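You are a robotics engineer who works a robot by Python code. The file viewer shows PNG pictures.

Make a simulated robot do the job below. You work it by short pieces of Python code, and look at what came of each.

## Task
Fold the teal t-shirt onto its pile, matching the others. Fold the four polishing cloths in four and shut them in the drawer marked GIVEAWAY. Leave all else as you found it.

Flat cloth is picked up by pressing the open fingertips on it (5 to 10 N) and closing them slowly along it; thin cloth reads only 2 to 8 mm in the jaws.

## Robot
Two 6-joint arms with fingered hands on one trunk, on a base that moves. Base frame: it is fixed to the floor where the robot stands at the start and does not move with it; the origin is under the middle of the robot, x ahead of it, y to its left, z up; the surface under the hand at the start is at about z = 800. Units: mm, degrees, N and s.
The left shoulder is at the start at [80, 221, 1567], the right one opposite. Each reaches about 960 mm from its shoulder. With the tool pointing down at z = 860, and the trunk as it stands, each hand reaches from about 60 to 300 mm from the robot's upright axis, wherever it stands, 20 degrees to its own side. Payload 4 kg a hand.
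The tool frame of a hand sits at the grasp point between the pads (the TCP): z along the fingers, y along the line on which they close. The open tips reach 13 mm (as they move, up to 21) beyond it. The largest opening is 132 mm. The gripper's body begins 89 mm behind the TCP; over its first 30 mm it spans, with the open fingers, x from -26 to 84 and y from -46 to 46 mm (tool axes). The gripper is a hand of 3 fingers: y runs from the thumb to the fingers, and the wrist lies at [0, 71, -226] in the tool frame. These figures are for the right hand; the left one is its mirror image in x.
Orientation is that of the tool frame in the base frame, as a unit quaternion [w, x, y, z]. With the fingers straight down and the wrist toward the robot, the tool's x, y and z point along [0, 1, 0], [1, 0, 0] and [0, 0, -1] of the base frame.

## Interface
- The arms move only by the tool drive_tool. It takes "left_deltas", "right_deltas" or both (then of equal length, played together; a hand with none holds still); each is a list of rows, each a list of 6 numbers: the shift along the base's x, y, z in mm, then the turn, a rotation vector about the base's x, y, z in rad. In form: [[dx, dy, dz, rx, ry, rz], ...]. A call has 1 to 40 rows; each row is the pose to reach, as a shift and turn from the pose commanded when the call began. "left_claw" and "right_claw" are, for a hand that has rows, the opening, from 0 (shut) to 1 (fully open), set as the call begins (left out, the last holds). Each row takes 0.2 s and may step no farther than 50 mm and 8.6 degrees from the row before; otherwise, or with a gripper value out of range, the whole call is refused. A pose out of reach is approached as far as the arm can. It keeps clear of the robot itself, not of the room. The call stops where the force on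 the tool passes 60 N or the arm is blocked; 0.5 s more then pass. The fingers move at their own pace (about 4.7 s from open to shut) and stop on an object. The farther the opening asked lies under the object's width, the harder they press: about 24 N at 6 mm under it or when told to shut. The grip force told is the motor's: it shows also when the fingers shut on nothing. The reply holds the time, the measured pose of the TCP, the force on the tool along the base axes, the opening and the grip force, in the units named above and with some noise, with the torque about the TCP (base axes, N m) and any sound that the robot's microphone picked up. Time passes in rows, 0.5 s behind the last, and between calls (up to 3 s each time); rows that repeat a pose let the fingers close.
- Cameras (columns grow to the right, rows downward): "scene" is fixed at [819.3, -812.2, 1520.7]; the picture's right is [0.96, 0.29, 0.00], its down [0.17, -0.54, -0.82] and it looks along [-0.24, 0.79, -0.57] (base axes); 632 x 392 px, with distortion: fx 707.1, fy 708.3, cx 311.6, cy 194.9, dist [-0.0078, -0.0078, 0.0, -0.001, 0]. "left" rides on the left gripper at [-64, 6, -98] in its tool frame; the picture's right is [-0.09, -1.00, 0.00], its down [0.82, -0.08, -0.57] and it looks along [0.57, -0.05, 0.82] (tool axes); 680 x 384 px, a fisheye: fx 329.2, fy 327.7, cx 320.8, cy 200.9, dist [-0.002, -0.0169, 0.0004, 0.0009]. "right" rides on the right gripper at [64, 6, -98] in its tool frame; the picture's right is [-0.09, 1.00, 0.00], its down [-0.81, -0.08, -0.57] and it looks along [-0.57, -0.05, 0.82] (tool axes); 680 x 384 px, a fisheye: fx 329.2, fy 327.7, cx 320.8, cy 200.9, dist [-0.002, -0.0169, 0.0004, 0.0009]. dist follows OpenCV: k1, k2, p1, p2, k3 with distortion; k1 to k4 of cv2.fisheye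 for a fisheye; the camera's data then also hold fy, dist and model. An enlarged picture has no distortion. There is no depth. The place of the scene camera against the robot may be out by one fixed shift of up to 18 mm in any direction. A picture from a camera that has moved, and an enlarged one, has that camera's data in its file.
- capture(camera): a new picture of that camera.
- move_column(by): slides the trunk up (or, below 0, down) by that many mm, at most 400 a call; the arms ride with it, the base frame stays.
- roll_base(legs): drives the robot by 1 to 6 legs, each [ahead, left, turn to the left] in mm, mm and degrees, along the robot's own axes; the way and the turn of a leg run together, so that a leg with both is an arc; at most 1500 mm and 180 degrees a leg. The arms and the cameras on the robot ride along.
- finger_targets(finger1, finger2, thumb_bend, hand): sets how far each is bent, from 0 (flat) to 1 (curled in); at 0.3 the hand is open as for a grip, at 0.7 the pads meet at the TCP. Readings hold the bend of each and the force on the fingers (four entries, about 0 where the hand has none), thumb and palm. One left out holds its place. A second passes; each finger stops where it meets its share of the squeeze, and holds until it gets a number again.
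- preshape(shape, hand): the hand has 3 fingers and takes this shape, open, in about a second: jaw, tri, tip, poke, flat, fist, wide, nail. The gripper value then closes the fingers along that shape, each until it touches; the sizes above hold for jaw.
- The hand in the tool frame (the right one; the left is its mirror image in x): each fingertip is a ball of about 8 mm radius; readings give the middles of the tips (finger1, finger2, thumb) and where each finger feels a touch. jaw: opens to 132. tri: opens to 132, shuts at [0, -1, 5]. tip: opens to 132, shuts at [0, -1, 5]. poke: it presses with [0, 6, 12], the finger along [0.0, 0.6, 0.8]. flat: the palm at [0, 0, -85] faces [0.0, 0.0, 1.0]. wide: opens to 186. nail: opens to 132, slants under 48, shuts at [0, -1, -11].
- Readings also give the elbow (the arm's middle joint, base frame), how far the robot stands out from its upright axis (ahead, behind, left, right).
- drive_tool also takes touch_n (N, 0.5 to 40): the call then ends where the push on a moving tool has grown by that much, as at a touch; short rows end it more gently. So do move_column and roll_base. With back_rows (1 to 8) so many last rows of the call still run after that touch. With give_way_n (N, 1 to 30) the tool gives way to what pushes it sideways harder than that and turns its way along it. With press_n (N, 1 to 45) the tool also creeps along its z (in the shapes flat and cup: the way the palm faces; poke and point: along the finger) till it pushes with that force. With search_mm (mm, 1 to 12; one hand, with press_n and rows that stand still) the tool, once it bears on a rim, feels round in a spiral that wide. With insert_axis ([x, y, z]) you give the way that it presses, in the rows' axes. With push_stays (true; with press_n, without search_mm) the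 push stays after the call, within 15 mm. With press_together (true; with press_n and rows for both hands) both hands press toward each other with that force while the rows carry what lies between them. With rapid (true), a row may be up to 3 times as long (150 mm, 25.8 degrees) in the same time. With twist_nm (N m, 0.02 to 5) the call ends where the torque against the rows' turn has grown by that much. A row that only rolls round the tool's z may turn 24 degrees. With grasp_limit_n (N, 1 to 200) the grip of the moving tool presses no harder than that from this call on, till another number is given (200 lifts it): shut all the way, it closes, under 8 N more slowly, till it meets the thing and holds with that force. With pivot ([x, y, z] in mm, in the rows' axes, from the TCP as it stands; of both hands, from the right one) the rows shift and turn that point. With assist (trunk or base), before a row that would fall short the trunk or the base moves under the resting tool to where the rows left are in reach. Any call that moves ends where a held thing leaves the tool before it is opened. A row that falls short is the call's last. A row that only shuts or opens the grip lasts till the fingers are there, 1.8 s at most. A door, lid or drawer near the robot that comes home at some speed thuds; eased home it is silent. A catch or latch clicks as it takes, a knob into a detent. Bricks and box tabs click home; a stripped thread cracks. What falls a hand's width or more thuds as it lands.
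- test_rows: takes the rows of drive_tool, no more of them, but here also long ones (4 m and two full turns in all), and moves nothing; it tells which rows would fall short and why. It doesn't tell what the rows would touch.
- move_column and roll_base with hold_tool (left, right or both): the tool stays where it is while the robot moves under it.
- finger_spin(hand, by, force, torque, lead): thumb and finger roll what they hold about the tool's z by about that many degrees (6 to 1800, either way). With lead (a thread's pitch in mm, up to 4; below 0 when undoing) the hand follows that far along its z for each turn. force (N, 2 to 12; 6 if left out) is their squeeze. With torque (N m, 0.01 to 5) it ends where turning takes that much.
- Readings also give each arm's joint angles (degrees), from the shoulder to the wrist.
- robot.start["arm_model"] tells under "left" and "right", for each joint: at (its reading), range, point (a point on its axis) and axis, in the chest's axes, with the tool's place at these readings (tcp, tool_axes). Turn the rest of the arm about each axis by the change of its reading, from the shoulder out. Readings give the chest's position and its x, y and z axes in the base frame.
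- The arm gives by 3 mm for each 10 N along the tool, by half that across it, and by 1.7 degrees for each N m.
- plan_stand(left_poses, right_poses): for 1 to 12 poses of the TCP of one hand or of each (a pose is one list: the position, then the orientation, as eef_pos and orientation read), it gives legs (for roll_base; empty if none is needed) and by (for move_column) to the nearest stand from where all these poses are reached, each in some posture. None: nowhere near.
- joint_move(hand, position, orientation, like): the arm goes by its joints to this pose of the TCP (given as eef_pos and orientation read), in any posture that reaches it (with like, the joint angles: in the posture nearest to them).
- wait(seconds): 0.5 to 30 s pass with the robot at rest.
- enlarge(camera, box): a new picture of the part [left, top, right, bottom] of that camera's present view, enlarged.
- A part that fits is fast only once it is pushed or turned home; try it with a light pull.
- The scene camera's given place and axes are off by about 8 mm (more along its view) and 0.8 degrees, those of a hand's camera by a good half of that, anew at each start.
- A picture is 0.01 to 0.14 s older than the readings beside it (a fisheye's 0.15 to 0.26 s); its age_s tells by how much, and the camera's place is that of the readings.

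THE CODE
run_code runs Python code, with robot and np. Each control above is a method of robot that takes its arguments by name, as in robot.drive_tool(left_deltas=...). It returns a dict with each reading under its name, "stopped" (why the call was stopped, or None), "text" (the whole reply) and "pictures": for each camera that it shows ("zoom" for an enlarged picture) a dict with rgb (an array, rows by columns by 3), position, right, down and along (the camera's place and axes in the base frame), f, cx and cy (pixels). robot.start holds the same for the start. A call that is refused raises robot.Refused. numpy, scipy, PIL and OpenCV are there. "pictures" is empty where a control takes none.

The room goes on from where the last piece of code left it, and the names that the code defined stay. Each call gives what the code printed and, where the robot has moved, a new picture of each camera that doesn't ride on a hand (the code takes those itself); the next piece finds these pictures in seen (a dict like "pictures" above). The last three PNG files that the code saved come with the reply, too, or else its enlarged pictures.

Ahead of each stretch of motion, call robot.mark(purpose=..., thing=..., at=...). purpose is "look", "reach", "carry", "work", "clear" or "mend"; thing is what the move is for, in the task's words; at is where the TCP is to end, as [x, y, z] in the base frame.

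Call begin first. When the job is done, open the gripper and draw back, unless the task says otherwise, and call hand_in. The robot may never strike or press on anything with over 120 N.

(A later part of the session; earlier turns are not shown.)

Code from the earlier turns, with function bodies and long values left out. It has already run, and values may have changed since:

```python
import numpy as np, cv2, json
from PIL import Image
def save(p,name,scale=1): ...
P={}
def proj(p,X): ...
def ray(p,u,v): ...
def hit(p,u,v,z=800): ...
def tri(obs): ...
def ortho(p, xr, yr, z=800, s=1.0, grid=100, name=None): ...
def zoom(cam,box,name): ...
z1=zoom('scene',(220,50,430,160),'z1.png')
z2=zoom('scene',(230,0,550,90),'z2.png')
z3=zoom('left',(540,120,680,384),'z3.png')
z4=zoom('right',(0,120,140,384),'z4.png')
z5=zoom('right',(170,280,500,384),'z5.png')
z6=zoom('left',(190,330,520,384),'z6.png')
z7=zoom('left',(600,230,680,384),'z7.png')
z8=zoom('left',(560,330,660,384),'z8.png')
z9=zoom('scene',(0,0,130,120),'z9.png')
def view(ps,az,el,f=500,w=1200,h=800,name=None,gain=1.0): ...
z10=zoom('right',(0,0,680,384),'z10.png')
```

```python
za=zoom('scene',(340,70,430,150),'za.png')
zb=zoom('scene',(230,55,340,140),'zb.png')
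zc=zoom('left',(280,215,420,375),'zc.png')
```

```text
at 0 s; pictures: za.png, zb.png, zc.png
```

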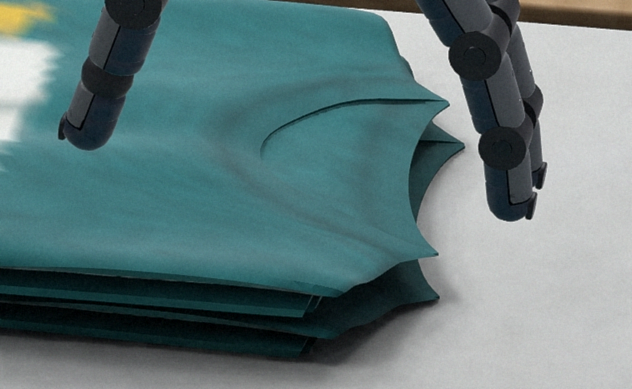

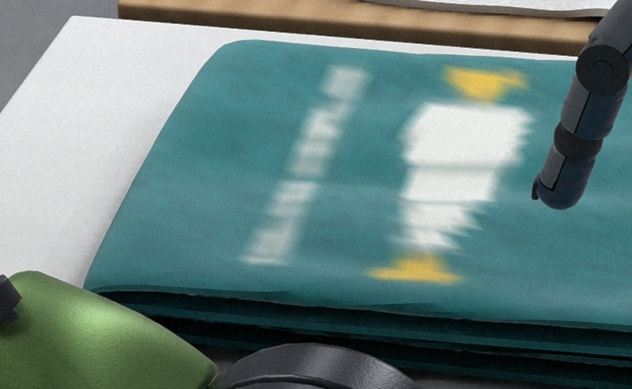

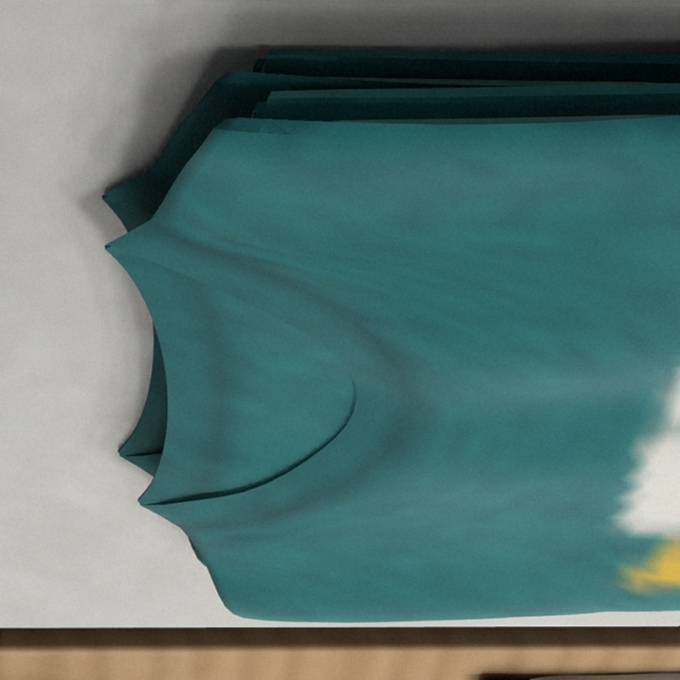

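```python
for a,b in [((438,254),(105,247)),((449,103),(138,501)),((438,298),(103,196)),((464,147),(119,454)),((308,355),(253,70)),((338,295),(220,122))]:
    print(tri([(za,*a),(zc,*b)]))
zd=zoom('scene',(300,150,480,260),'zd.png')
ze=zoom('left',(130,60,380,180),'ze.png')
zf=zoom('scene',(430,180,580,310),'zf.png')
```

```text
(array([639.82463017, 521.02189344, 792.25353023]), [np.float64(6.449136319503417), np.float64(6.450460667356244)])
(array([618.83072348, 669.36693461, 795.80192626]), [np.float64(9.116887368258181), np.float64(9.117880914358167)])
(array([642.22994271, 516.14969168, 772.91558379]), [np.float64(6.333982007830409), np.float64(6.335368233408766)])
(array([627.67720956, 674.89425119, 771.17245675]), [np.float64(9.543564986026684), np.float64(9.544559526123686)])
(array([594.25567673, 461.48001386, 763.91181095]), [np.float64(4.176102053962484), np.float64(4.178253460505707)])
(array([606.96045455, 452.0774066 , 801.10522354]), [np.float64(4.101564498578427), np.float64(4.103598958964799)])
at 0 s; pictures: zd.png, ze.png, zf.png
```

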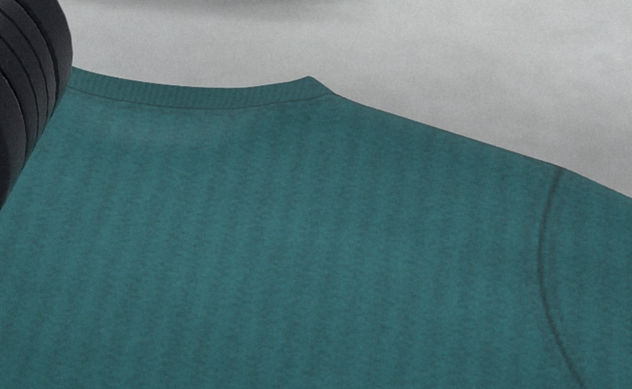

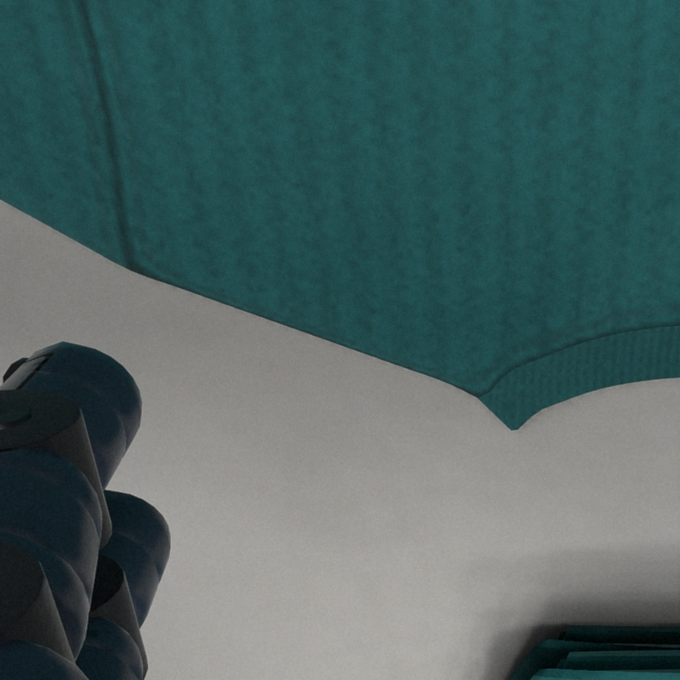

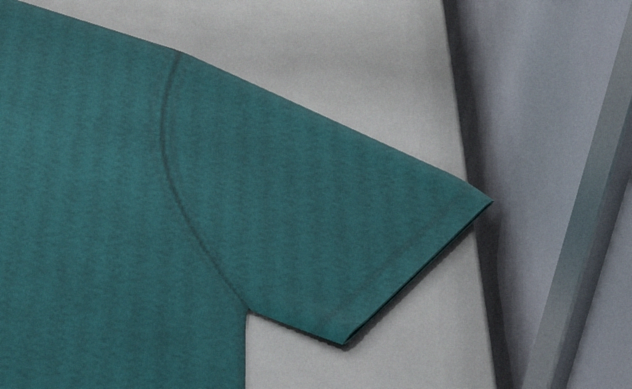

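```python
from scipy.spatial.transform import Rotation as Rot
def Rq(q): return Rot.from_quat([q[1],q[2],q[3],q[0]])
def tips(r,h): return np.array(r[h+'_eef_pos'])+Rq(r[h+'_orientation']).apply(np.array(r[h+'_fingertips']))
def overlay(p,pts,name,scale=1.5,rad=8):
    im=cv2.resize(p['rgb'],None,fx=scale,fy=scale,interpolation=cv2.INTER_CUBIC)
    for X in pts:
        u=proj(p,X); rr=p['f']*rad/np.linalg.norm(X-p['position'])
        c=(int((u[0]+.5)*scale),int((u[1]+.5)*scale))
        cv2.circle(im,c,max(2,int(rr*scale)),(255,0,0),1); cv2.circle(im,c,1,(255,255,0),-1)
    Image.fromarray(im).save(name)
S0=robot.start
zg=zoom('scene',(150,270,320,375),'zg.png')
zh=zoom('scene',(320,60,450,130),'zh.png')
overlay(zg,tips(S0,'right'),'zg.png'); overlay(zh,tips(S0,'left'),'zh.png')
overlay(P['left'],tips(S0,'left'),'l.png',2)
print(proj(zg,tips(S0,'right')),proj(zh,tips(S0,'left')))
```

```text
[[532.11243078 187.90037997]
 [510.27315624 240.24030456]
 [112.59933516 118.02218045]] [[538.07966541 244.48808812]
 [550.3794283  212.89416562]
 [121.05334539 168.98168858]]
at 0 s; pictures: zg.png, zh.png, l.png
```

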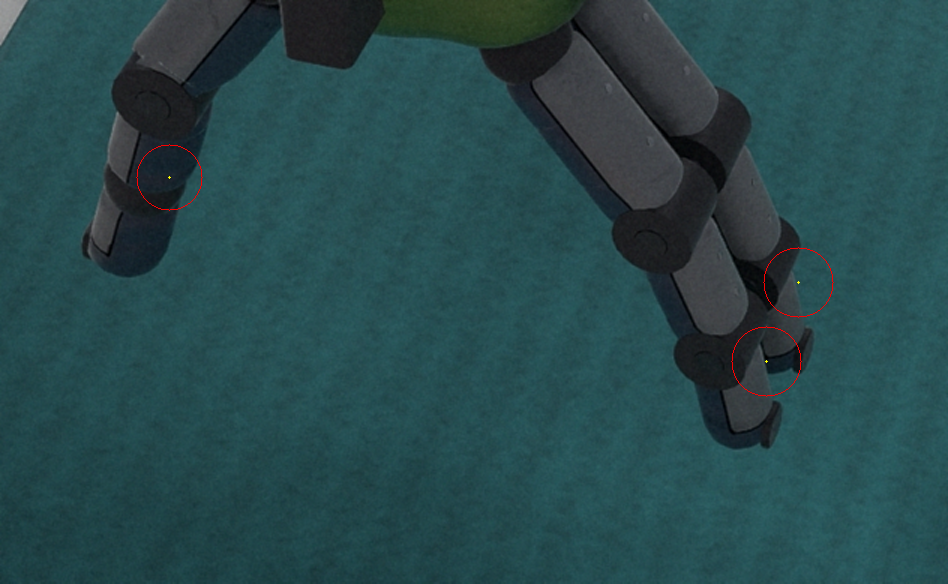

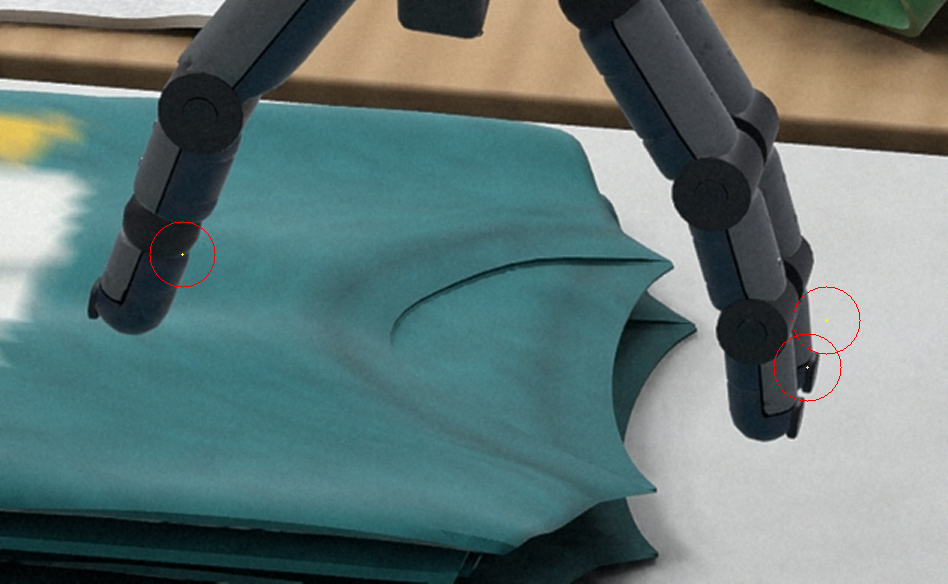

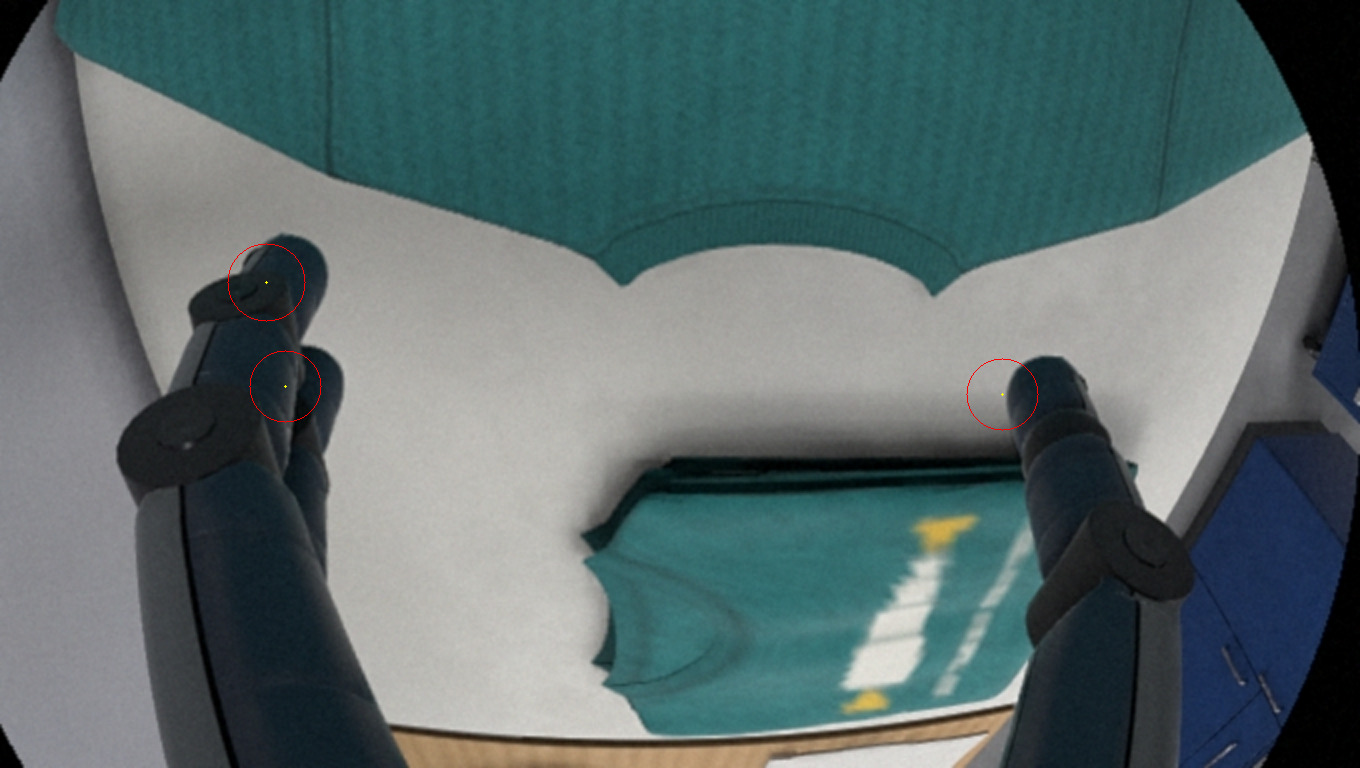

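```python
from scipy.optimize import least_squares
CAL={'scene':np.zeros(6),'left':np.zeros(6),'right':np.zeros(6)}
def corr(p,c):
    # c: shift and turn in the camera's own axes
    B=np.stack([p['right'],p['down'],p['along']],1)
    u,_,vt=np.linalg.svd(B); B=u@vt
    B2=B@Rot.from_rotvec(np.radians(c[3:])).as_matrix()
    q=dict(p); q['position']=p['position']+B@c[:3]; q['right'],q['down'],q['along']=B2.T
    return q
tl=tips(S0,'left'); tr=tips(S0,'right')
def s(u,v,k): return (u/k-.5+.5/k*0,v/k-.5)
known=[('scene',zg,s(133,243,1.5),tr[2],2),('scene',zg,s(738,415,1.5),tr[1],2),('scene',zg,s(778,340,1.5),tr[0],4),
 ('scene',zh,s(135,301,1.5),tl[2],2),('scene',zh,s(763,407,1.5),tl[0],2),
 ('left',P['left'],s(288,274,2),tl[0],2),('left',P['left'],s(308,382,2),tl[1],2),('left',P['left'],s(1044,393,2),tl[2],2),
 ('right',P['right'],s(301,386,2),tr[2],2),('right',P['right'],s(1021,279,2),tr[0],2),('right',P['right'],s(1000,375,2),tr[1],2)]
feat=[([('scene',za,(438,254)),('left',zc,(105,247))],None),
([('scene',za,(449,103)),('left',zc,(138,501))],None),
([('scene',za,(438,298)),('left',zc,(103,196))],None),
([('scene',za,(464,147)),('left',zc,(119,454))],None),
([('scene',zd,(310,76)),('left',ze,(515,430))],804),
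([('scene',zd,(562,168)),('left',ze,(133,270))],804),
([('scene',z2,(46,104)),('left',z6,(598,362))],None),
([('scene',z2,(101,36)),('left',z6,(520,449))],None),
([('scene',z2,(111,28)),('left',z6,(507,456))],None),
([('scene',zf,(493,202)),('left',z3,(85,177))],None),
]
def ba(known,feat,x0=None,verbose=True):
    X0=[tri([(p,*uv) for c,p,uv in f])[0] for f,z in feat]
    def res(x):
        C={'scene':x[:6],'left':x[6:12],'right':x[12:18]}; R=[]
        R+=list(C['scene']/np.array([12,12,15,.6,.6,.6]))
        for h in('left','right'): R+=list(C[h]/np.array([3,3,4,.4,.4,.4]))
        for c,p,uv,X,sg in known: R+=list((proj(corr(p,C[c]),X)-uv)/sg)
        for i,(f,z) in enumerate(feat):
            X=x[18+3*i:21+3*i]
            for c,p,uv in f: R+=list((proj(corr(p,C[c]),X)-uv)/1.5)
            if z: R.append((X[2]-z)/4)
        return np.array(R)
    o=least_squares(res,np.r_[np.zeros(18),np.ravel(X0)],loss='soft_l1')
    if verbose:
        np.set_printoptions(precision=1,suppress=True,linewidth=160)
        print(o.x[:18].reshape(3,6)); print(o.x[18:].reshape(-1,3)); print(res(o.x))
    return o.x
x=ba(known,feat)
CAL={'scene':x[:6],'left':x[6:12],'right':x[12:18]}
```

```text
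[[-1.5 -4.6  9.1  0.4  0.6  0.5]
 [-9.4  0.5  4.6  0.1  0.6  0.1]
 [-1.   2.5 -2.1 -0.1 -0.  -0. ]]
[[ 650.2  491.6  820.2]
 [ 631.   634.   821.3]
 [ 652.2  489.2  800.6]
 [ 639.1  642.2  796.5]
 [ 639.   320.9  803. ]
 [ 779.   272.9  801.2]
 [ 192.7  801.3  803.8]
 [ 185.3 1054.2  806.8]
 [ 185.4 1099.5  802.1]
 [ 957.   169.4  805.6]]
[-0.1 -0.4  0.6  0.6  0.9  0.8 -3.1  0.2  1.1  0.3  1.4  0.1 -0.3  0.8 -0.5 -0.2 -0.1 -0.1  0.1 -1.8  0.5  1.3 -1.  -0.3 -0.5 -0.2  0.1  1.1  0.2 -0.2 -0.4
  0.7 -0.4 -0.  -0.1  0.2  0.1 -0.3 -0.1  0.3 -0.1  0.  -0.1  0.  -0.1  0.  -0.   0.   0.1 -0.   0.1 -0.   0.6 -0.4  0.5 -0.4 -0.2 -0.1 -0.1 -0.  -0.2 -0.2
 -0.  -0.2  0.  -0.7 -0.   0.2 -0.   0.2  0.  -0.1  0.  -0.1 -0.2  0.4 -0.1  0.3  0.2 -0.2  0.4 -0.4]
at 0 s; pictures: none, as the robot has not moved
```

```python
def cc(p,c): return corr(p,CAL[c])
def mosaic(ps,xr,yr,z=803,s=1.0,name=None,grid=100):
    ims=[ortho(p,xr,yr,z,s,grid=0).astype(float) for p in ps]
    W=[(i.sum(2)>0)[...,None]*1. for i in ims]
    out=(sum(i*w for i,w in zip(ims,W))/np.maximum(sum(W),1)).astype(np.uint8)
    Image.fromarray(out).save(name)
ortho(cc(z3,'left'),(100,1050),(-500,900),z=803,s=1,name='o1.png')
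ortho(cc(z10,'right'),(100,1050),(-1000,400),z=803,s=1,name='o2.png')
ortho(cc(P['scene'],'scene'),(100,1050),(-500,900),z=803,s=1,name='o3.png');
```

```text
at 0 s; pictures: o1.png, o2.png, o3.png
```

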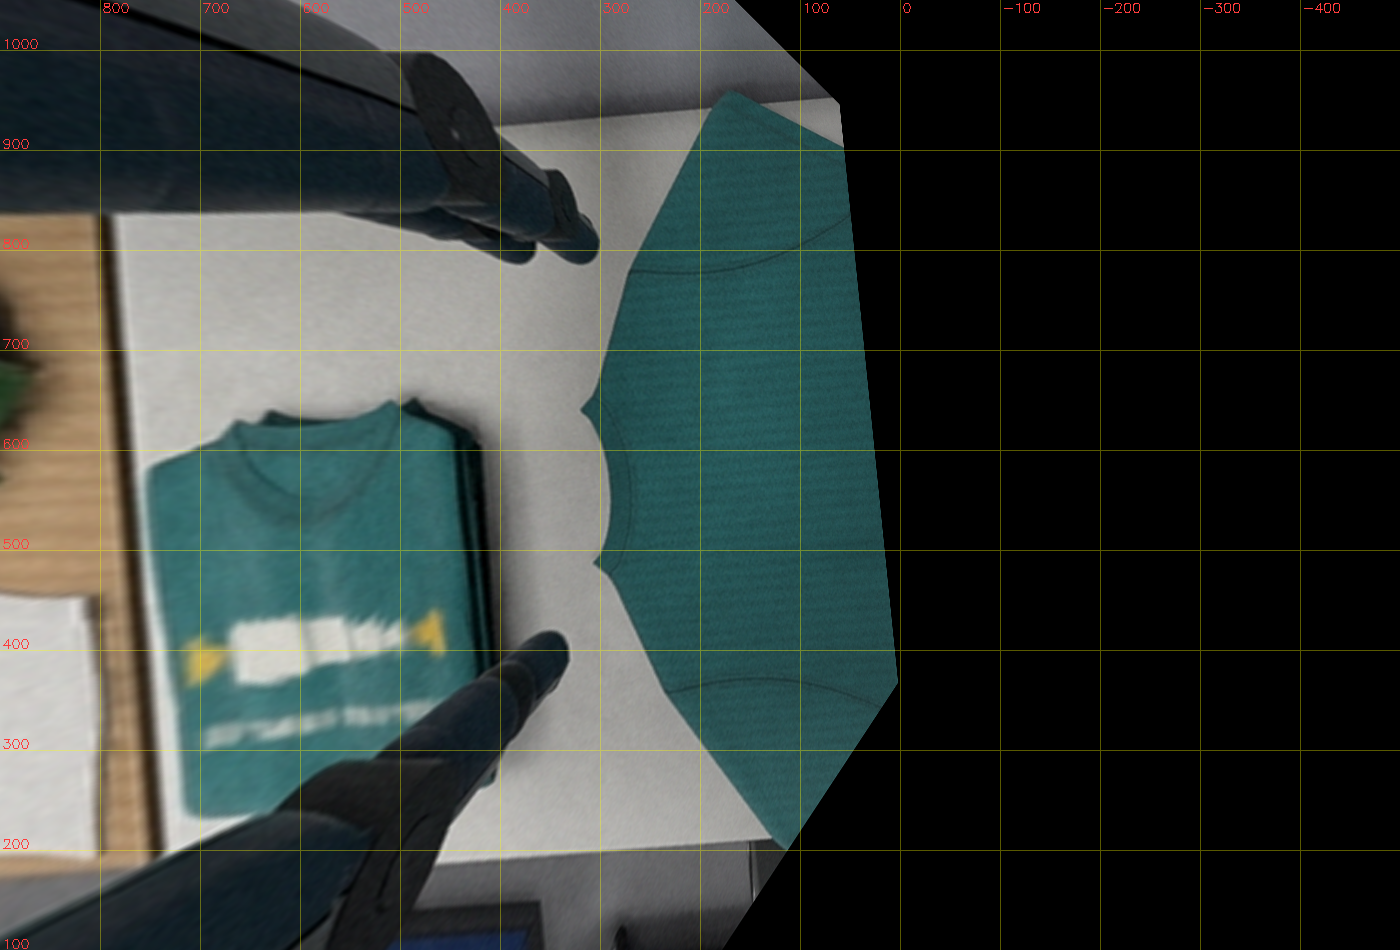

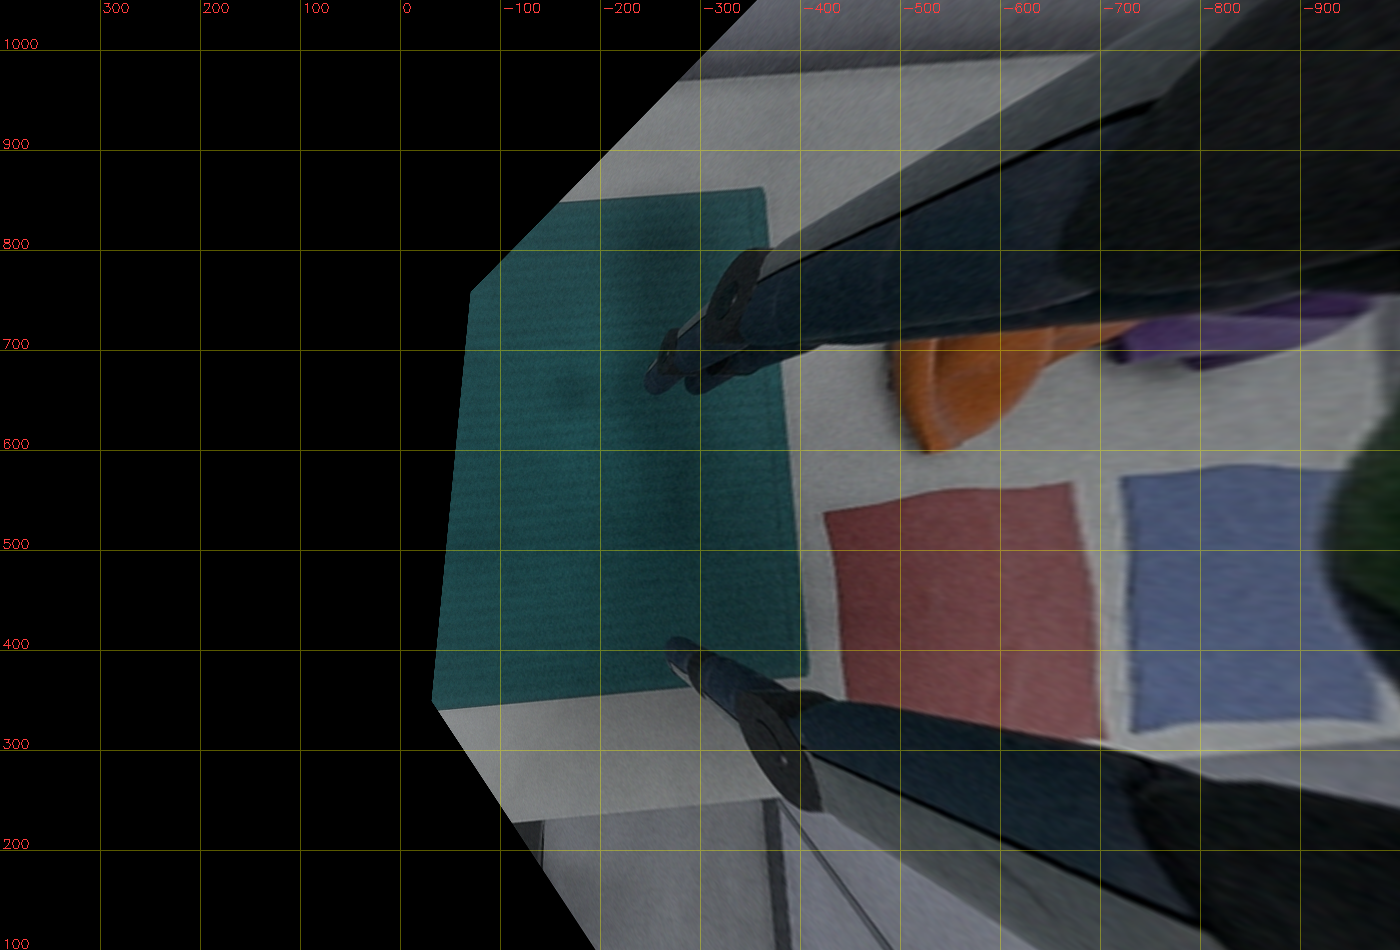

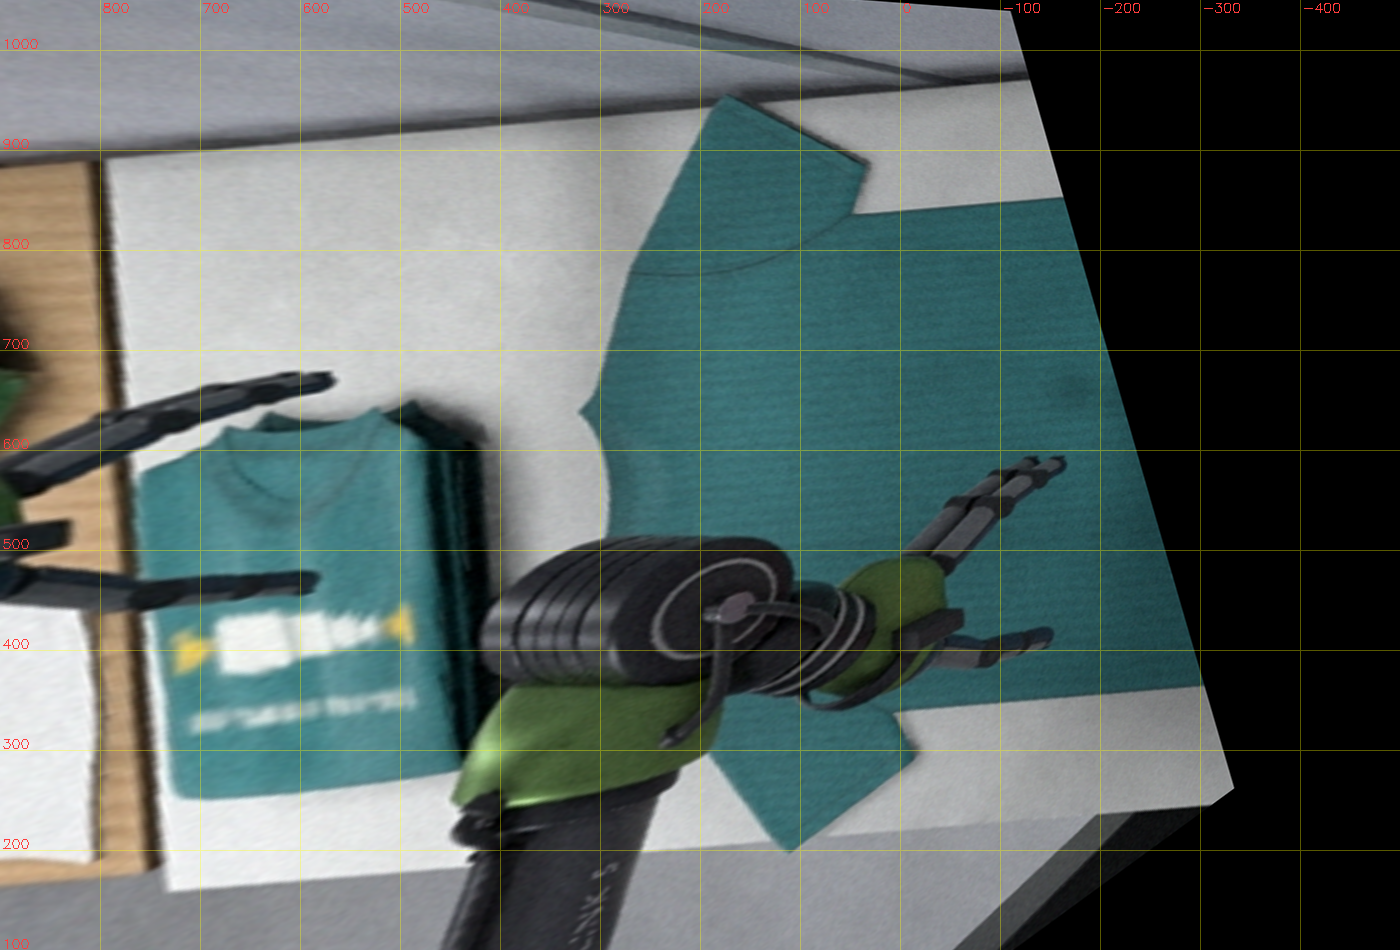

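```python
TH=np.radians(5.0); RT=Rot.from_rotvec([0,0,TH]); MT=RT.as_matrix()
def B(u,v=None,z=None):
    a=np.array([u,v,z],float) if v is not None else np.array(u,float)
    return a@MT.T
def T(X): return np.array(X,float)@MT
def tp(p):
    q=dict(p)
    for k in('position','right','down','along'): q[k]=T(p[k])
    return q
def tc(p,c): return tp(cc(p,c))
a=ortho(tc(z1,'scene'),(250,750),(300,750),z=830,s=1.5,grid=50)
b=ortho(tc(z3,'left'),(250,750),(300,750),z=830,s=1.5,grid=50)
Image.fromarray(np.hstack([a,b])).save('o1.png')
a=ortho(tc(z1,'scene'),(250,750),(300,750),z=802,s=1.5,grid=50)
b=ortho(tc(z3,'left'),(250,750),(300,750),z=802,s=1.5,grid=50)
Image.fromarray(np.hstack([a,b])).save('o2.png')
```

```text
at 0 s; pictures: o1.png, o2.png
```

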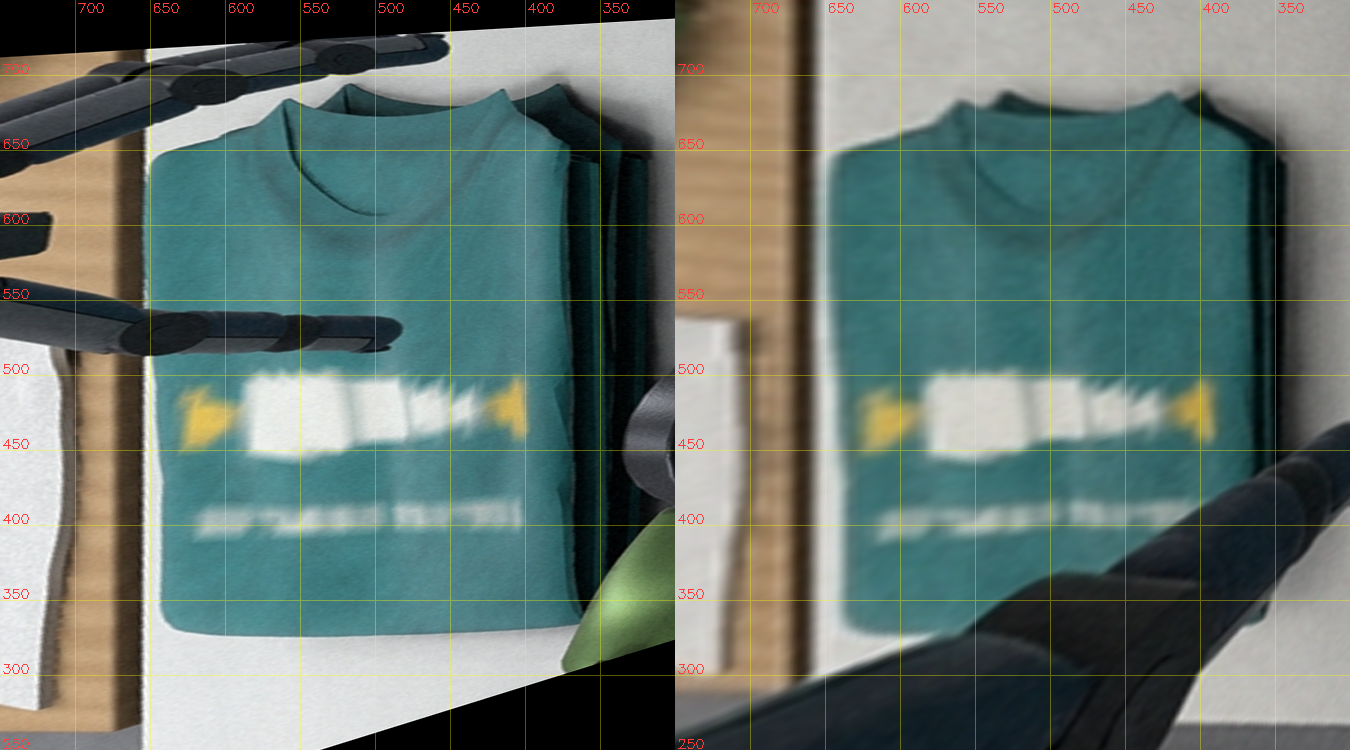

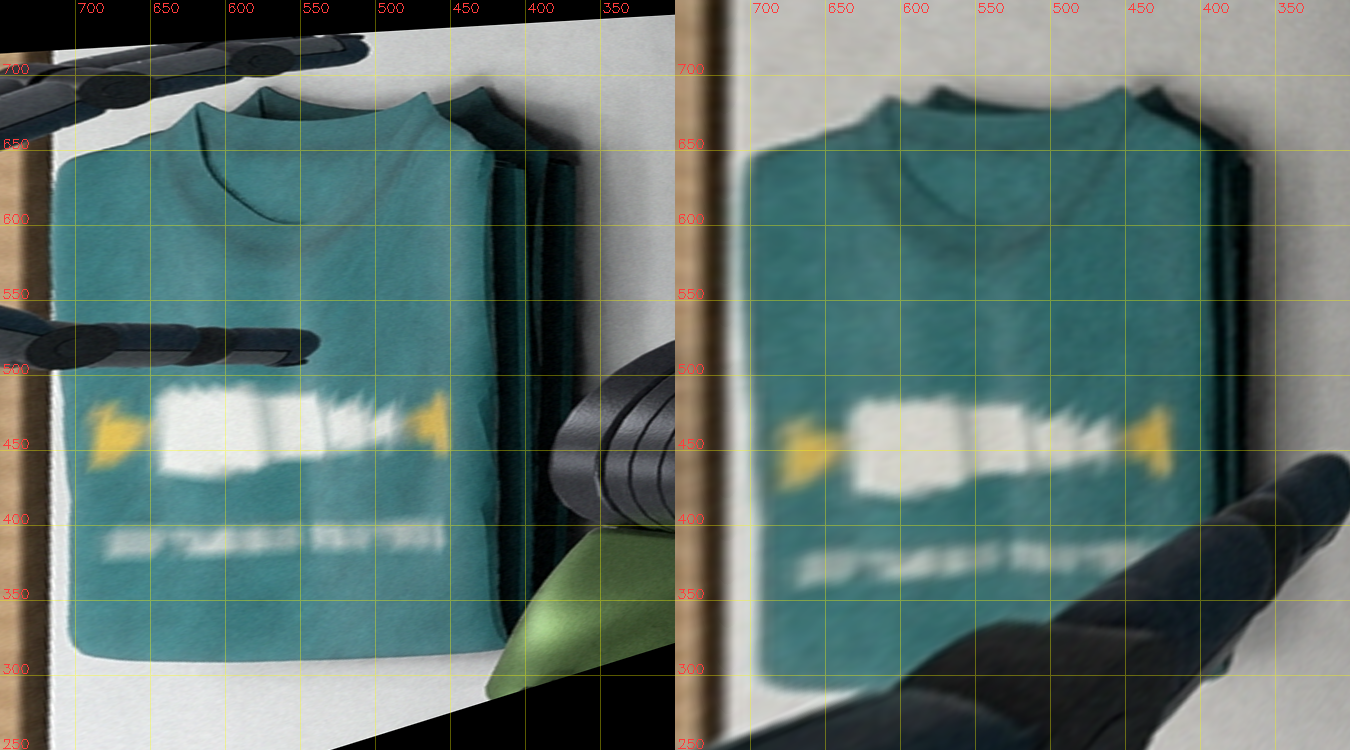

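```python
AM=robot.start['arm_model']
JI=[0,1,3,4,5,6]
class Arm:
    def __init__(s,h):
        m=AM[h]; s.h=h
        s.at=np.array(m['at'])[JI]; s.rng=np.array(m['range'])[JI]; s.pt=np.array(m['point'])[JI]
        s.ax=np.array(m['axis'])[JI]; s.ax/=np.linalg.norm(s.ax,axis=1)[:,None]
        s.tcp=np.array(m['tcp']); u,_,vt=np.linalg.svd(np.array(m['tool_axes']).T); s.R=u@vt
        s.K=[np.array([[0,-a[2],a[1]],[a[2],0,-a[0]],[-a[1],a[0],0]]) for a in s.ax]
    def fk(s,q):
        R=np.eye(3); t=np.zeros(3); pts=[]; axs=[]
        for i in range(6):
            pts.append(R@s.pt[i]+t); axs.append(R@s.ax[i])
            a=np.radians(q[i]-s.at[i]); Ri=np.eye(3)+np.sin(a)*s.K[i]+(1-np.cos(a))*s.K[i]@s.K[i]
            t=t+R@(s.pt[i]-Ri@s.pt[i]); R=R@Ri
        return R@s.tcp+t,R@s.R,np.array(pts),np.array(axs)
    def ik(s,p,R,q0,it=60,clip=True):
        q=np.array(q0,float)
        for k in range(it):
            x,Rc,pts,axs=s.fk(q)
            e=np.r_[p-x,200*Rot.from_matrix(R@Rc.T).as_rotvec()]
            if np.linalg.norm(e)<0.3: break
            J=np.vstack([np.cross(axs,x-pts).T,200*axs.T])
            dq=np.degrees(J.T@np.linalg.solve(J@J.T+30*np.eye(6),e))
            m=np.abs(dq).max()
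            if m>15: dq*=15/m
            q=q+dq
            if clip: q=np.clip(q,s.rng[:,0]-1,s.rng[:,1]+1)
        return q,np.linalg.norm(e)
    def margin(s,q): return np.minimum(q-s.rng[:,0],s.rng[:,1]-q).min()
ARM={h:Arm(h) for h in('left','right')}
R0=np.array([[0,1,0],[1,0,0],[0,0,-1.]]).T
def ori(yaw,tu=0,tv=0):
    # table axes. yaw about z from 'tool y along +u'; tu: fingers point toward +u by that angle; tv: toward +v
    return (Rot.from_rotvec([np.radians(tv),-np.radians(tu),0])*Rot.from_rotvec([0,0,np.radians(yaw)])).as_matrix()@R0
def chest_of(r): return np.array(r['chest position']),np.array(r['chest axes']).T
def qof(r,h): return np.array(r[h+'_joint angles'])[JI]
def solve(h,pT,RTb,chest,q0,clip=True):
    c,C=chest
    return ARM[h].ik(C.T@(B(pT)-c),C.T@MT@RTb,q0,clip=clip)
ch=chest_of(S0)
for h,sg in(('left',1),('right',-1)):
  for dz in(0,-150,-300):
    c=(ch[0]+[0,0,dz],ch[1])
    print(h,dz)
    for yaw in(0,45,90,135,-45,-90,-135):
        out=[]
        for u in(260,450,650,900):
            q=qof(S0,h)
            for yy in np.linspace(0,yaw,7): q,e=solve(h,[u,80 if h=='left' else -415,810],ori(yy),c,q,clip=False)
            out.append('%s e%.0f'%(np.round(q).astype(int),e))
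        print(yaw,' | '.join(out))
  break
```

```text
left 0
0 [ -25  -12   81   19 -104   29] e0 | [ -12   18   45   11 -102   16] e0 | [ -7  50   0   7 -86   9] e97 | [ -4  58   0   4 -89   7] e276
45 [-16 -18  86  36 -87  58] e0 | [ -7  11  55  32 -91  50] e0 | [ -3  48   0  29 -75  38] e80 | [ -1  57   0  22 -79  39] e262
90 [-16 -25  91  45 -58  89] e0 | [ -5   2  67  43 -68  83] e0 | [ -2  46   0  49 -52  64] e47 | [  0  56   0  35 -55  74] e236
135 [-32 -29  93  13 -24 162] e0 | [-10  -5  75  31 -38 131] e0 | [ -4  41   6  58 -23  96] e21 | [ -1  54   0  22 -22 128] e215
-45 [ -36  -10   79   -3 -109   -4] e0 | [ -20   18   46  -13 -101  -19] e0 | [-12  49   0 -16 -83 -21] e93 | [ -7  58   0 -14 -85 -24] e270
-90 [ -47  -13   82  -24 -101  -36] e0 | [-25  11  56 -34 -90 -53] e0 | [-15  47   0 -37 -67 -49] e67 | [ -9  57   0 -31 -67 -58] e247
-135 [-54 -19  87 -39 -81 -65] e0 | [-26   1  68 -43 -65 -86] e0 | [-15  45   0 -55 -40 -74] e34 | [  -9   55    0  -33  -36 -100] e224
left -150
0 [ -25  -18  112   24 -128   39] e0 | [ -13    9   84   15 -131   24] e0 | [ -7  59   0   8 -98  10] e19 | [ -4  66   0   4 -99   7] e212
45 [ -16  -24  116   38 -107   73] e0 | [  -7    4   90   36 -114   66] e0 | [ -3  46  25  31 -97  49] e0 | [ -1  65   0  24 -88  42] e195
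90 [-16 -32 121  38 -76 106] e0 | [ -5  -4  99  39 -88 101] e0 | [ -1  70 -30  56 -51  55] e0 | [  0  64   0  37 -62  78] e159
135 [-32 -38 124   7 -47 169] e0 | [-10 -11 106  21 -61 146] e0 | [ -4  74 -44 101 -22  49] e0 | [ -1  63   0  27 -31 126] e129
-45 [ -36  -16  110   -4 -135   -6] e0 | [ -20    9   84  -17 -130  -27] e0 | [-12  59   0 -17 -95 -24] e13 | [ -7  66   0 -16 -94 -27] e205
-90 [ -47  -19  113  -29 -124  -48] e0 | [ -25    4   91  -37 -113  -69] e0 | [-15  64 -16 -40 -70 -49] e0 | [ -9  65   0 -33 -74 -62] e175
-135 [ -54  -26  118  -39 -100  -81] e0 | [ -26   -5  100  -39  -86 -104] e0 | [-15  72 -37 -70 -38 -57] e0 | [  -9   63    0  -36  -44 -103] e140
left -300
0 [ -25  -13  134   41 -151   61] e0 | [ -12   13  105   26 -154   37] e0 | [  -7   45   53   11 -136   17] e0 | [  -4   75    0    4 -109    8] e168
45 [ -16  -20  139   47 -127   93] e0 | [  -7    8  111   47 -133   86] e0 | [  -3   39   64   38 -123   68] e0 | [ -1  75   0  25 -97  46] e148
90 [-16 -30 145  37 -97 122] e0 | [  -5    1  120   42 -107  118] e0 | [  -1   30   79   40 -100  107] e0 | [  0  74   0  37 -71  83] e106
135 [-32 -37 148   6 -72 172] e0 | [-10  -6 127  19 -85 155] e0 | [ -4  23  91  22 -80 147] e0 | [ -1  72   0  29 -42 127] e68
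-45 [ -36  -11  132   -8 -161  -11] e0 | [ -20   13  105  -30 -153  -43] e0 | [ -12   43   56  -24 -133  -39] e0 | [  -7   75    0  -17 -104  -29] e160
-90 [ -47  -14  135  -45 -146  -70] e0 | [ -25    8  111  -48 -131  -89] e0 | [ -15   35   70  -42 -115  -84] e0 | [ -9  74   0 -34 -83 -68] e125
-135 [ -54  -22  141  -46 -120 -100] e0 | [ -26    0  121  -40 -105 -120] e0 | [ -15   26   85  -36  -91 -122] e0 | [  -9   73    0  -36  -53 -107] e82
at 0 s; pictures: none, as the robot has not moved
```

```python
from scipy.spatial.transform import Slerp
from scipy.interpolate import PchipInterpolator
LAST=[S0]
def upd(r):
    LAST[0]={**LAST[0],**r}; return r
def cur(h):
    r=LAST[0]; return T(r[h+'_eef_pos']), MT.T@Rq(r[h+'_orientation']).as_matrix()
def mkpath(h,wps,n):
    # wps: list of (pos, R or None[, time]); smooth path in table axes from the present pose
    p0,Rr=cur(h); Ps=[p0]; Rs=[Rr]
    for w in wps:
        Ps.append(np.array(w[0],float)); Rs.append(Rs[-1] if w[1] is None else w[1])
    Ps=np.array(Ps); RR=Rot.from_matrix(np.array(Rs))
    if len(wps[0])>2: t=np.r_[0,[w[2] for w in wps]]
    else:
        d=np.maximum(np.linalg.norm(np.diff(Ps,axis=0),axis=1)/50,np.degrees((RR[1:]*RR[:-1].inv()).magnitude())/8.6)+1e-3
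        t=np.r_[0,np.cumsum(d)]
    t=t/t[-1]
    s=np.arange(1,n+1)/n; s=0.5*s+0.5*(3*s*s-2*s**3); s=np.clip(s,0,1)
    return PchipInterpolator(t,Ps)(s),Slerp(t,RR)(s).as_matrix()
def torows(h,pos,Rs):
    p0,Rr=cur(h)
    return [list(map(float,np.r_[B(p-p0),MT@Rot.from_matrix(R@Rr.T).as_rotvec()])) for p,R in zip(pos,Rs)]
def stepsz(rows):
    a=np.vstack([np.zeros(6),rows]); R=Rot.from_rotvec(a[:,3:])
    return np.linalg.norm(np.diff(a[:,:3],axis=0),axis=1).max(),np.degrees((R[1:]*R[:-1].inv()).magnitude()).max()
def plan(L=None,R=None,v=45,w=8.0,nmin=1):
    W={'left':L,'right':R}
    for n in range(nmin,41):
        paths={h:mkpath(h,W[h],n) for h in W if W[h]}
        rows={h:torows(h,*paths[h]) for h in paths}
        if all(stepsz(r)[0]<=v and stepsz(r)[1]<=w for r in rows.values()): return rows,paths
    raise Exception('too long')
def check(paths,show=True):
    for h,(pos,Rs) in paths.items():
        q=qof(LAST[0],h); out=[]
        for p,R in zip(pos,Rs):
            q,e=solve(h,p,R,chest_of(LAST[0]),q); out.append(np.r_[q,e,ARM[h].margin(q)])
        out=np.array(out)
        print(h,'n',len(out),'max err %.0f'%out[:,6].max(),'min margin %.0f'%out[:,7].min(),'q min',out[:,:6].min(0).round(),'max',out[:,:6].max(0).round(),'end',out[-1,:6].round())
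def test(L=None,R=None,**k):
    rows,paths=plan(L,R,**k); check(paths)
    print(robot.test_rows(**{h+'_deltas':r for h,r in rows.items()})['text'])
def rep(r=None):
    r=r or LAST[0]
    print('t',r['t'],'stopped',r.get('stopped'),'base',r['robot x, y, heading'],'chest',r['chest position'])
    for h in('left','right'):
        R=MT.T@Rq(r[h+'_orientation']).as_matrix()
        print(' ',h,T(r[h+'_eef_pos']).round(1),'y',['%.2f'%a for a in R[:,1]],'z',['%.2f'%a for a in R[:,2]],'F',r[h+'_ft_force'],'gap',r[h+'_finger_gap'],'grip',r[h+'_gripper_force'],'q',qof(r,h).round())
    for k in r:
        if 'sound' in k or 'hear' in k: print(k,r[k])
def go(L=None,R=None,lc=None,rc=None,v=45,w=8.0,nmin=1,hold=0,**kw):
    rows,paths=plan(L,R,v,w,nmin)
    a={h+'_deltas':r+[r[-1]]*hold for h,r in rows.items()}
    if lc is not None: a['left_claw']=lc
    if rc is not None: a['right_claw']=rc
    r=upd(robot.drive_tool(**a,**kw)); rep(r); return r
def mark(pur,thing,at): robot.mark(purpose=pur,thing=thing,at=[float(a) for a in B(at)])
test(L=[([300,60,900],ori(121))],R=[([130,-400,920],ori(90,tu=-15))])
test(L=[([300,60,900],ori(121))],R=[([160,-400,880],ori(90,tu=0))])
```

```text
left n 20 max err 39 min margin -1 q min [ -24.  -28.   32.    1. -116.    1.] max [  3.  44. 109.  40. -48. 138.] end [-24. -28. 109.  26. -48. 138.]
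right n 20 max err 31 min margin -1 q min [   1.  -32.   49.  -43. -116. -123.] max [ 34.  26. 113.  -2. -69.  -4.] end [  34.  -32.  113.  -42.  -69. -123.]
left hand would fall short: row 1, 2, 3, 4, 5, 6, 7, 8, 9, 10, 11, 12, 13, 14, 15, 16, 17, 18, 19, 20 (row 1: joint 5 at its end (1 is at the shoulder); short by 9.0 mm and 3.0 degrees; another posture of the arm reaches the last pose; with assist the robot looks for a place from which the rows are in reach)
right hand would fall short: row 1, 2, 3, 4, 5, 6, 7, 8, 9, 10, 11, 12, 13, 14, 15, 16, 17, 18, 19, 20 (row 1: joint 5 at its end (1 is at the shoulder); short by 5.0 mm and 1.0 degrees; no clear posture reaches the last pose from here; it does with the base 100.0 mm ahead and 0.0 to the left; it does with the tool turned by [-11.0, 10.0, 3.0] degrees about the base axes; with assist the robot looks for a place from which the rows are in reach)
left fingertips at the last pose, as now bent (base frame): [[257.0, 153.0, 897.0], [238.0, 139.0, 897.0], [335.0, 25.0, 897.0]]
right fingertips at the last pose, as now bent (base frame): [[144.0, -315.0, 919.0], [167.0, -313.0, 913.0], [168.0, -462.0, 917.0]]
left n 20 max err 39 min margin -1 q min [ -24.  -28.   32.    1. -116.    1.] max [  3.  44. 109.  40. -48. 138.] end [-24. -28. 109.  26. -48. 138.]
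right n 20 max err 12 min margin -1 q min [   1.  -34.   49.  -41. -116. -118.] max [ 41.  26. 108.  -2. -50.  -4.] end [  41.  -34.  108.  -36.  -50. -118.]
left hand would fall short: row 1, 2, 3, 4, 5, 6, 7, 8, 9, 10, 11, 12, 13, 14, 15, 16, 17, 18, 19, 20 (row 1: joint 5 at its end (1 is at the shoulder); short by 9.0 mm and 3.0 degrees; another posture of the arm reaches the last pose; with assist the robot looks for a place from which the rows are in reach)
right hand would fall short: row 2, 3, 4, 5, 6, 7, 8, 9, 10, 11, 12, 13, 14, 16, 17, 18, 19, 20 (row 2: joint 5 at its end (1 is at the shoulder); short by 14.0 mm and 3.0 degrees; no clear posture reaches the last pose from here; it does with the base 100.0 mm ahead and 0.0 to the left; it does with the tool turned by [10.0, 11.0, 0.0] degrees about the base axes; with assist the robot looks for a place from which the rows are in reach)
left fingertips at the last pose, as now bent (base frame): [[257.0, 153.0, 897.0], [238.0, 139.0, 897.0], [335.0, 25.0, 897.0]]
right fingertips at the last pose, as now bent (base frame): [[175.0, -312.0, 876.0], [198.0, -310.0, 876.0], [199.0, -459.0, 877.0]]
at 0 s; pictures: scene
```

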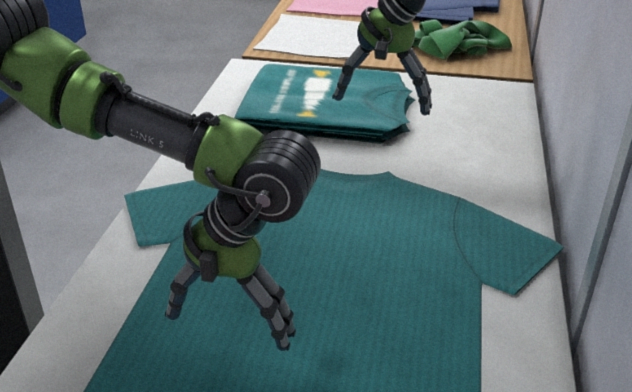

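```python
def test(L=None,R=None,**k):
    rows,paths=plan(L,R,**k); check(paths)
    t=robot.test_rows(**{h+'_deltas':r for h,r in rows.items()})['text']
    print('\n'.join(l for l in t.split('\n') if 'fingertips at' not in l))
print(cur('left')[0],cur('right')[0])
test(L=[([630,170,930],ori(35,tu=6)),([280,60,880],ori(121))],R=[([505,-300,880],ori(-30,tu=4)),([355,-405,860],ori(-90))])
test(L=[([630,170,930],ori(35,tu=6)),([260,50,812],ori(121))],R=[([505,-300,880],ori(30,tu=4)),([355,-405,812],ori(90))])
test(R=[([505,-300,880],ori(30,tu=4)),([160,-450,900],ori(90,tu=-25))])
test(R=[([505,-300,880],ori(30,tu=4)),([160,-300,900],ori(90,tu=-15))])
```

```text
[650.4 195.7 985.5] [ 518.5 -272.3  898.8]
left n 20 max err 0 min margin 4 q min [ -27.  -30.   23.    1. -111.    0.] max [  5.  49. 106.  39. -42. 140.] end [-27. -30. 106.  25. -42. 140.]
right n 20 max err 0 min margin 2 q min [   1.    3.   45.    1. -113.    1.] max [  35.   29.   75.   30. -104.   50.] end [  35.    3.   75.   30. -104.   50.]
every row is in reach
left n 20 max err 0 min margin 3 q min [ -34.  -27.   24.    1. -112.    0.] max [  5.  48.  92.  40. -30. 142.] end [-34. -27.  92.  26. -30. 142.]
right n 20 max err 0 min margin 1 q min [  -1.   -5.   45.  -43. -114.  -92.] max [ 15.  28.  75.  -2. -62.  -3.] end [ 15.  -5.  75. -43. -62. -92.]
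every row is in reach
right n 18 max err 0 min margin 2 q min [  -1.  -19.   45.  -47. -113. -127.] max [ 33.  29.  99.  -3. -75.  -4.] end [  33.  -19.   99.  -47.  -75. -127.]
every row is in reach
right n 17 max err 0 min margin 2 q min [  -4.  -32.   45.  -40. -113.  -92.] max [  0.  29. 110.  -3. -91.  -4.] end [ -4. -32. 110. -40. -91. -92.]
every row is in reach
at 0 s; pictures: scene
```

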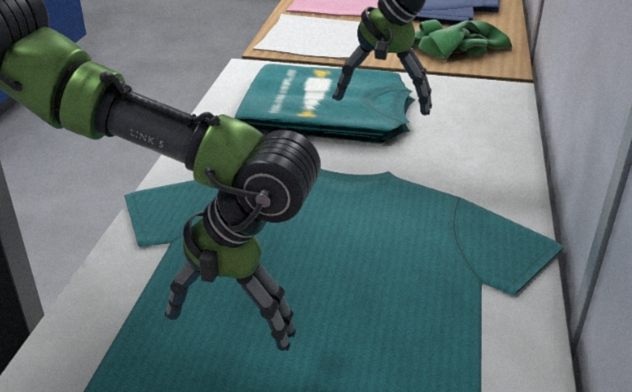

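```python
test(R=[([505,-300,880],ori(30,tu=4)),([150,-380,900],ori(90,tu=-20))])
mark('reach','teal t-shirt',[259,49,870])
go(L=[([630,170,930],ori(35,tu=6)),([259,49,870],ori(121))],R=[([505,-300,880],ori(30,tu=4)),([150,-380,900],ori(90,tu=-20))],lc=0.52,rc=0.52)
def wide(h,name=None):
    r=robot.enlarge(camera=h,box=[0,0,680,384]); p=r['pictures']['zoom']
    if name: save(p,name,1.5)
    return p
wl=wide('left','wl.png'); wr=wide('right','wr.png')
print(LAST[0]['left_fingertips'],LAST[0]['stands out'])
```

```text
right n 18 max err 0 min margin 2 q min [  -1.  -28.   45.  -45. -113. -114.] max [ 21.  29. 106.  -3. -79.  -4.] end [  21.  -28.  106.  -45.  -79. -114.]
right hand would fall short: row 18 (row 18: the arm would meet the robot's body; short by 12.0 mm and 1.0 degrees; no clear posture reaches the last pose from here; it does with the base 0.0 mm ahead and 100.0 to the left; it does with the tool turned by [-14.0, -1.0, 5.0] degrees about the base axes; with assist the robot looks for a place from which the rows are in reach)
t 4.6 stopped None base [-1.1, -1.9, 0.0] chest [0.5, 0.4, 1566.8]
  left [257.   49.4 871.5] y ['-0.52', '0.86', '-0.00'] z ['0.00', '0.00', '-1.00'] F [0.3, 0.4, -0.4] gap 67.6 grip 0.0 q [-36. -31. 105.  19. -37. 150.]
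  right [ 161.3 -377.6  900.1] y ['0.02', '1.00', '0.00'] z ['-0.33', '0.01', '-0.94'] F [0.0, 0.0, 0.8] gap 67.8 grip 0.1 q [  20.  -26.  106.  -44.  -81. -112.]
[[-11.8, 41.4, 4.9], [11.8, 42.2, 5.8], [-0.5, -43.5, 4.0]] [320.0, 290.0, 390.0, 440.0]
at 5 s; pictures: scene, wl.png, wr.png
```

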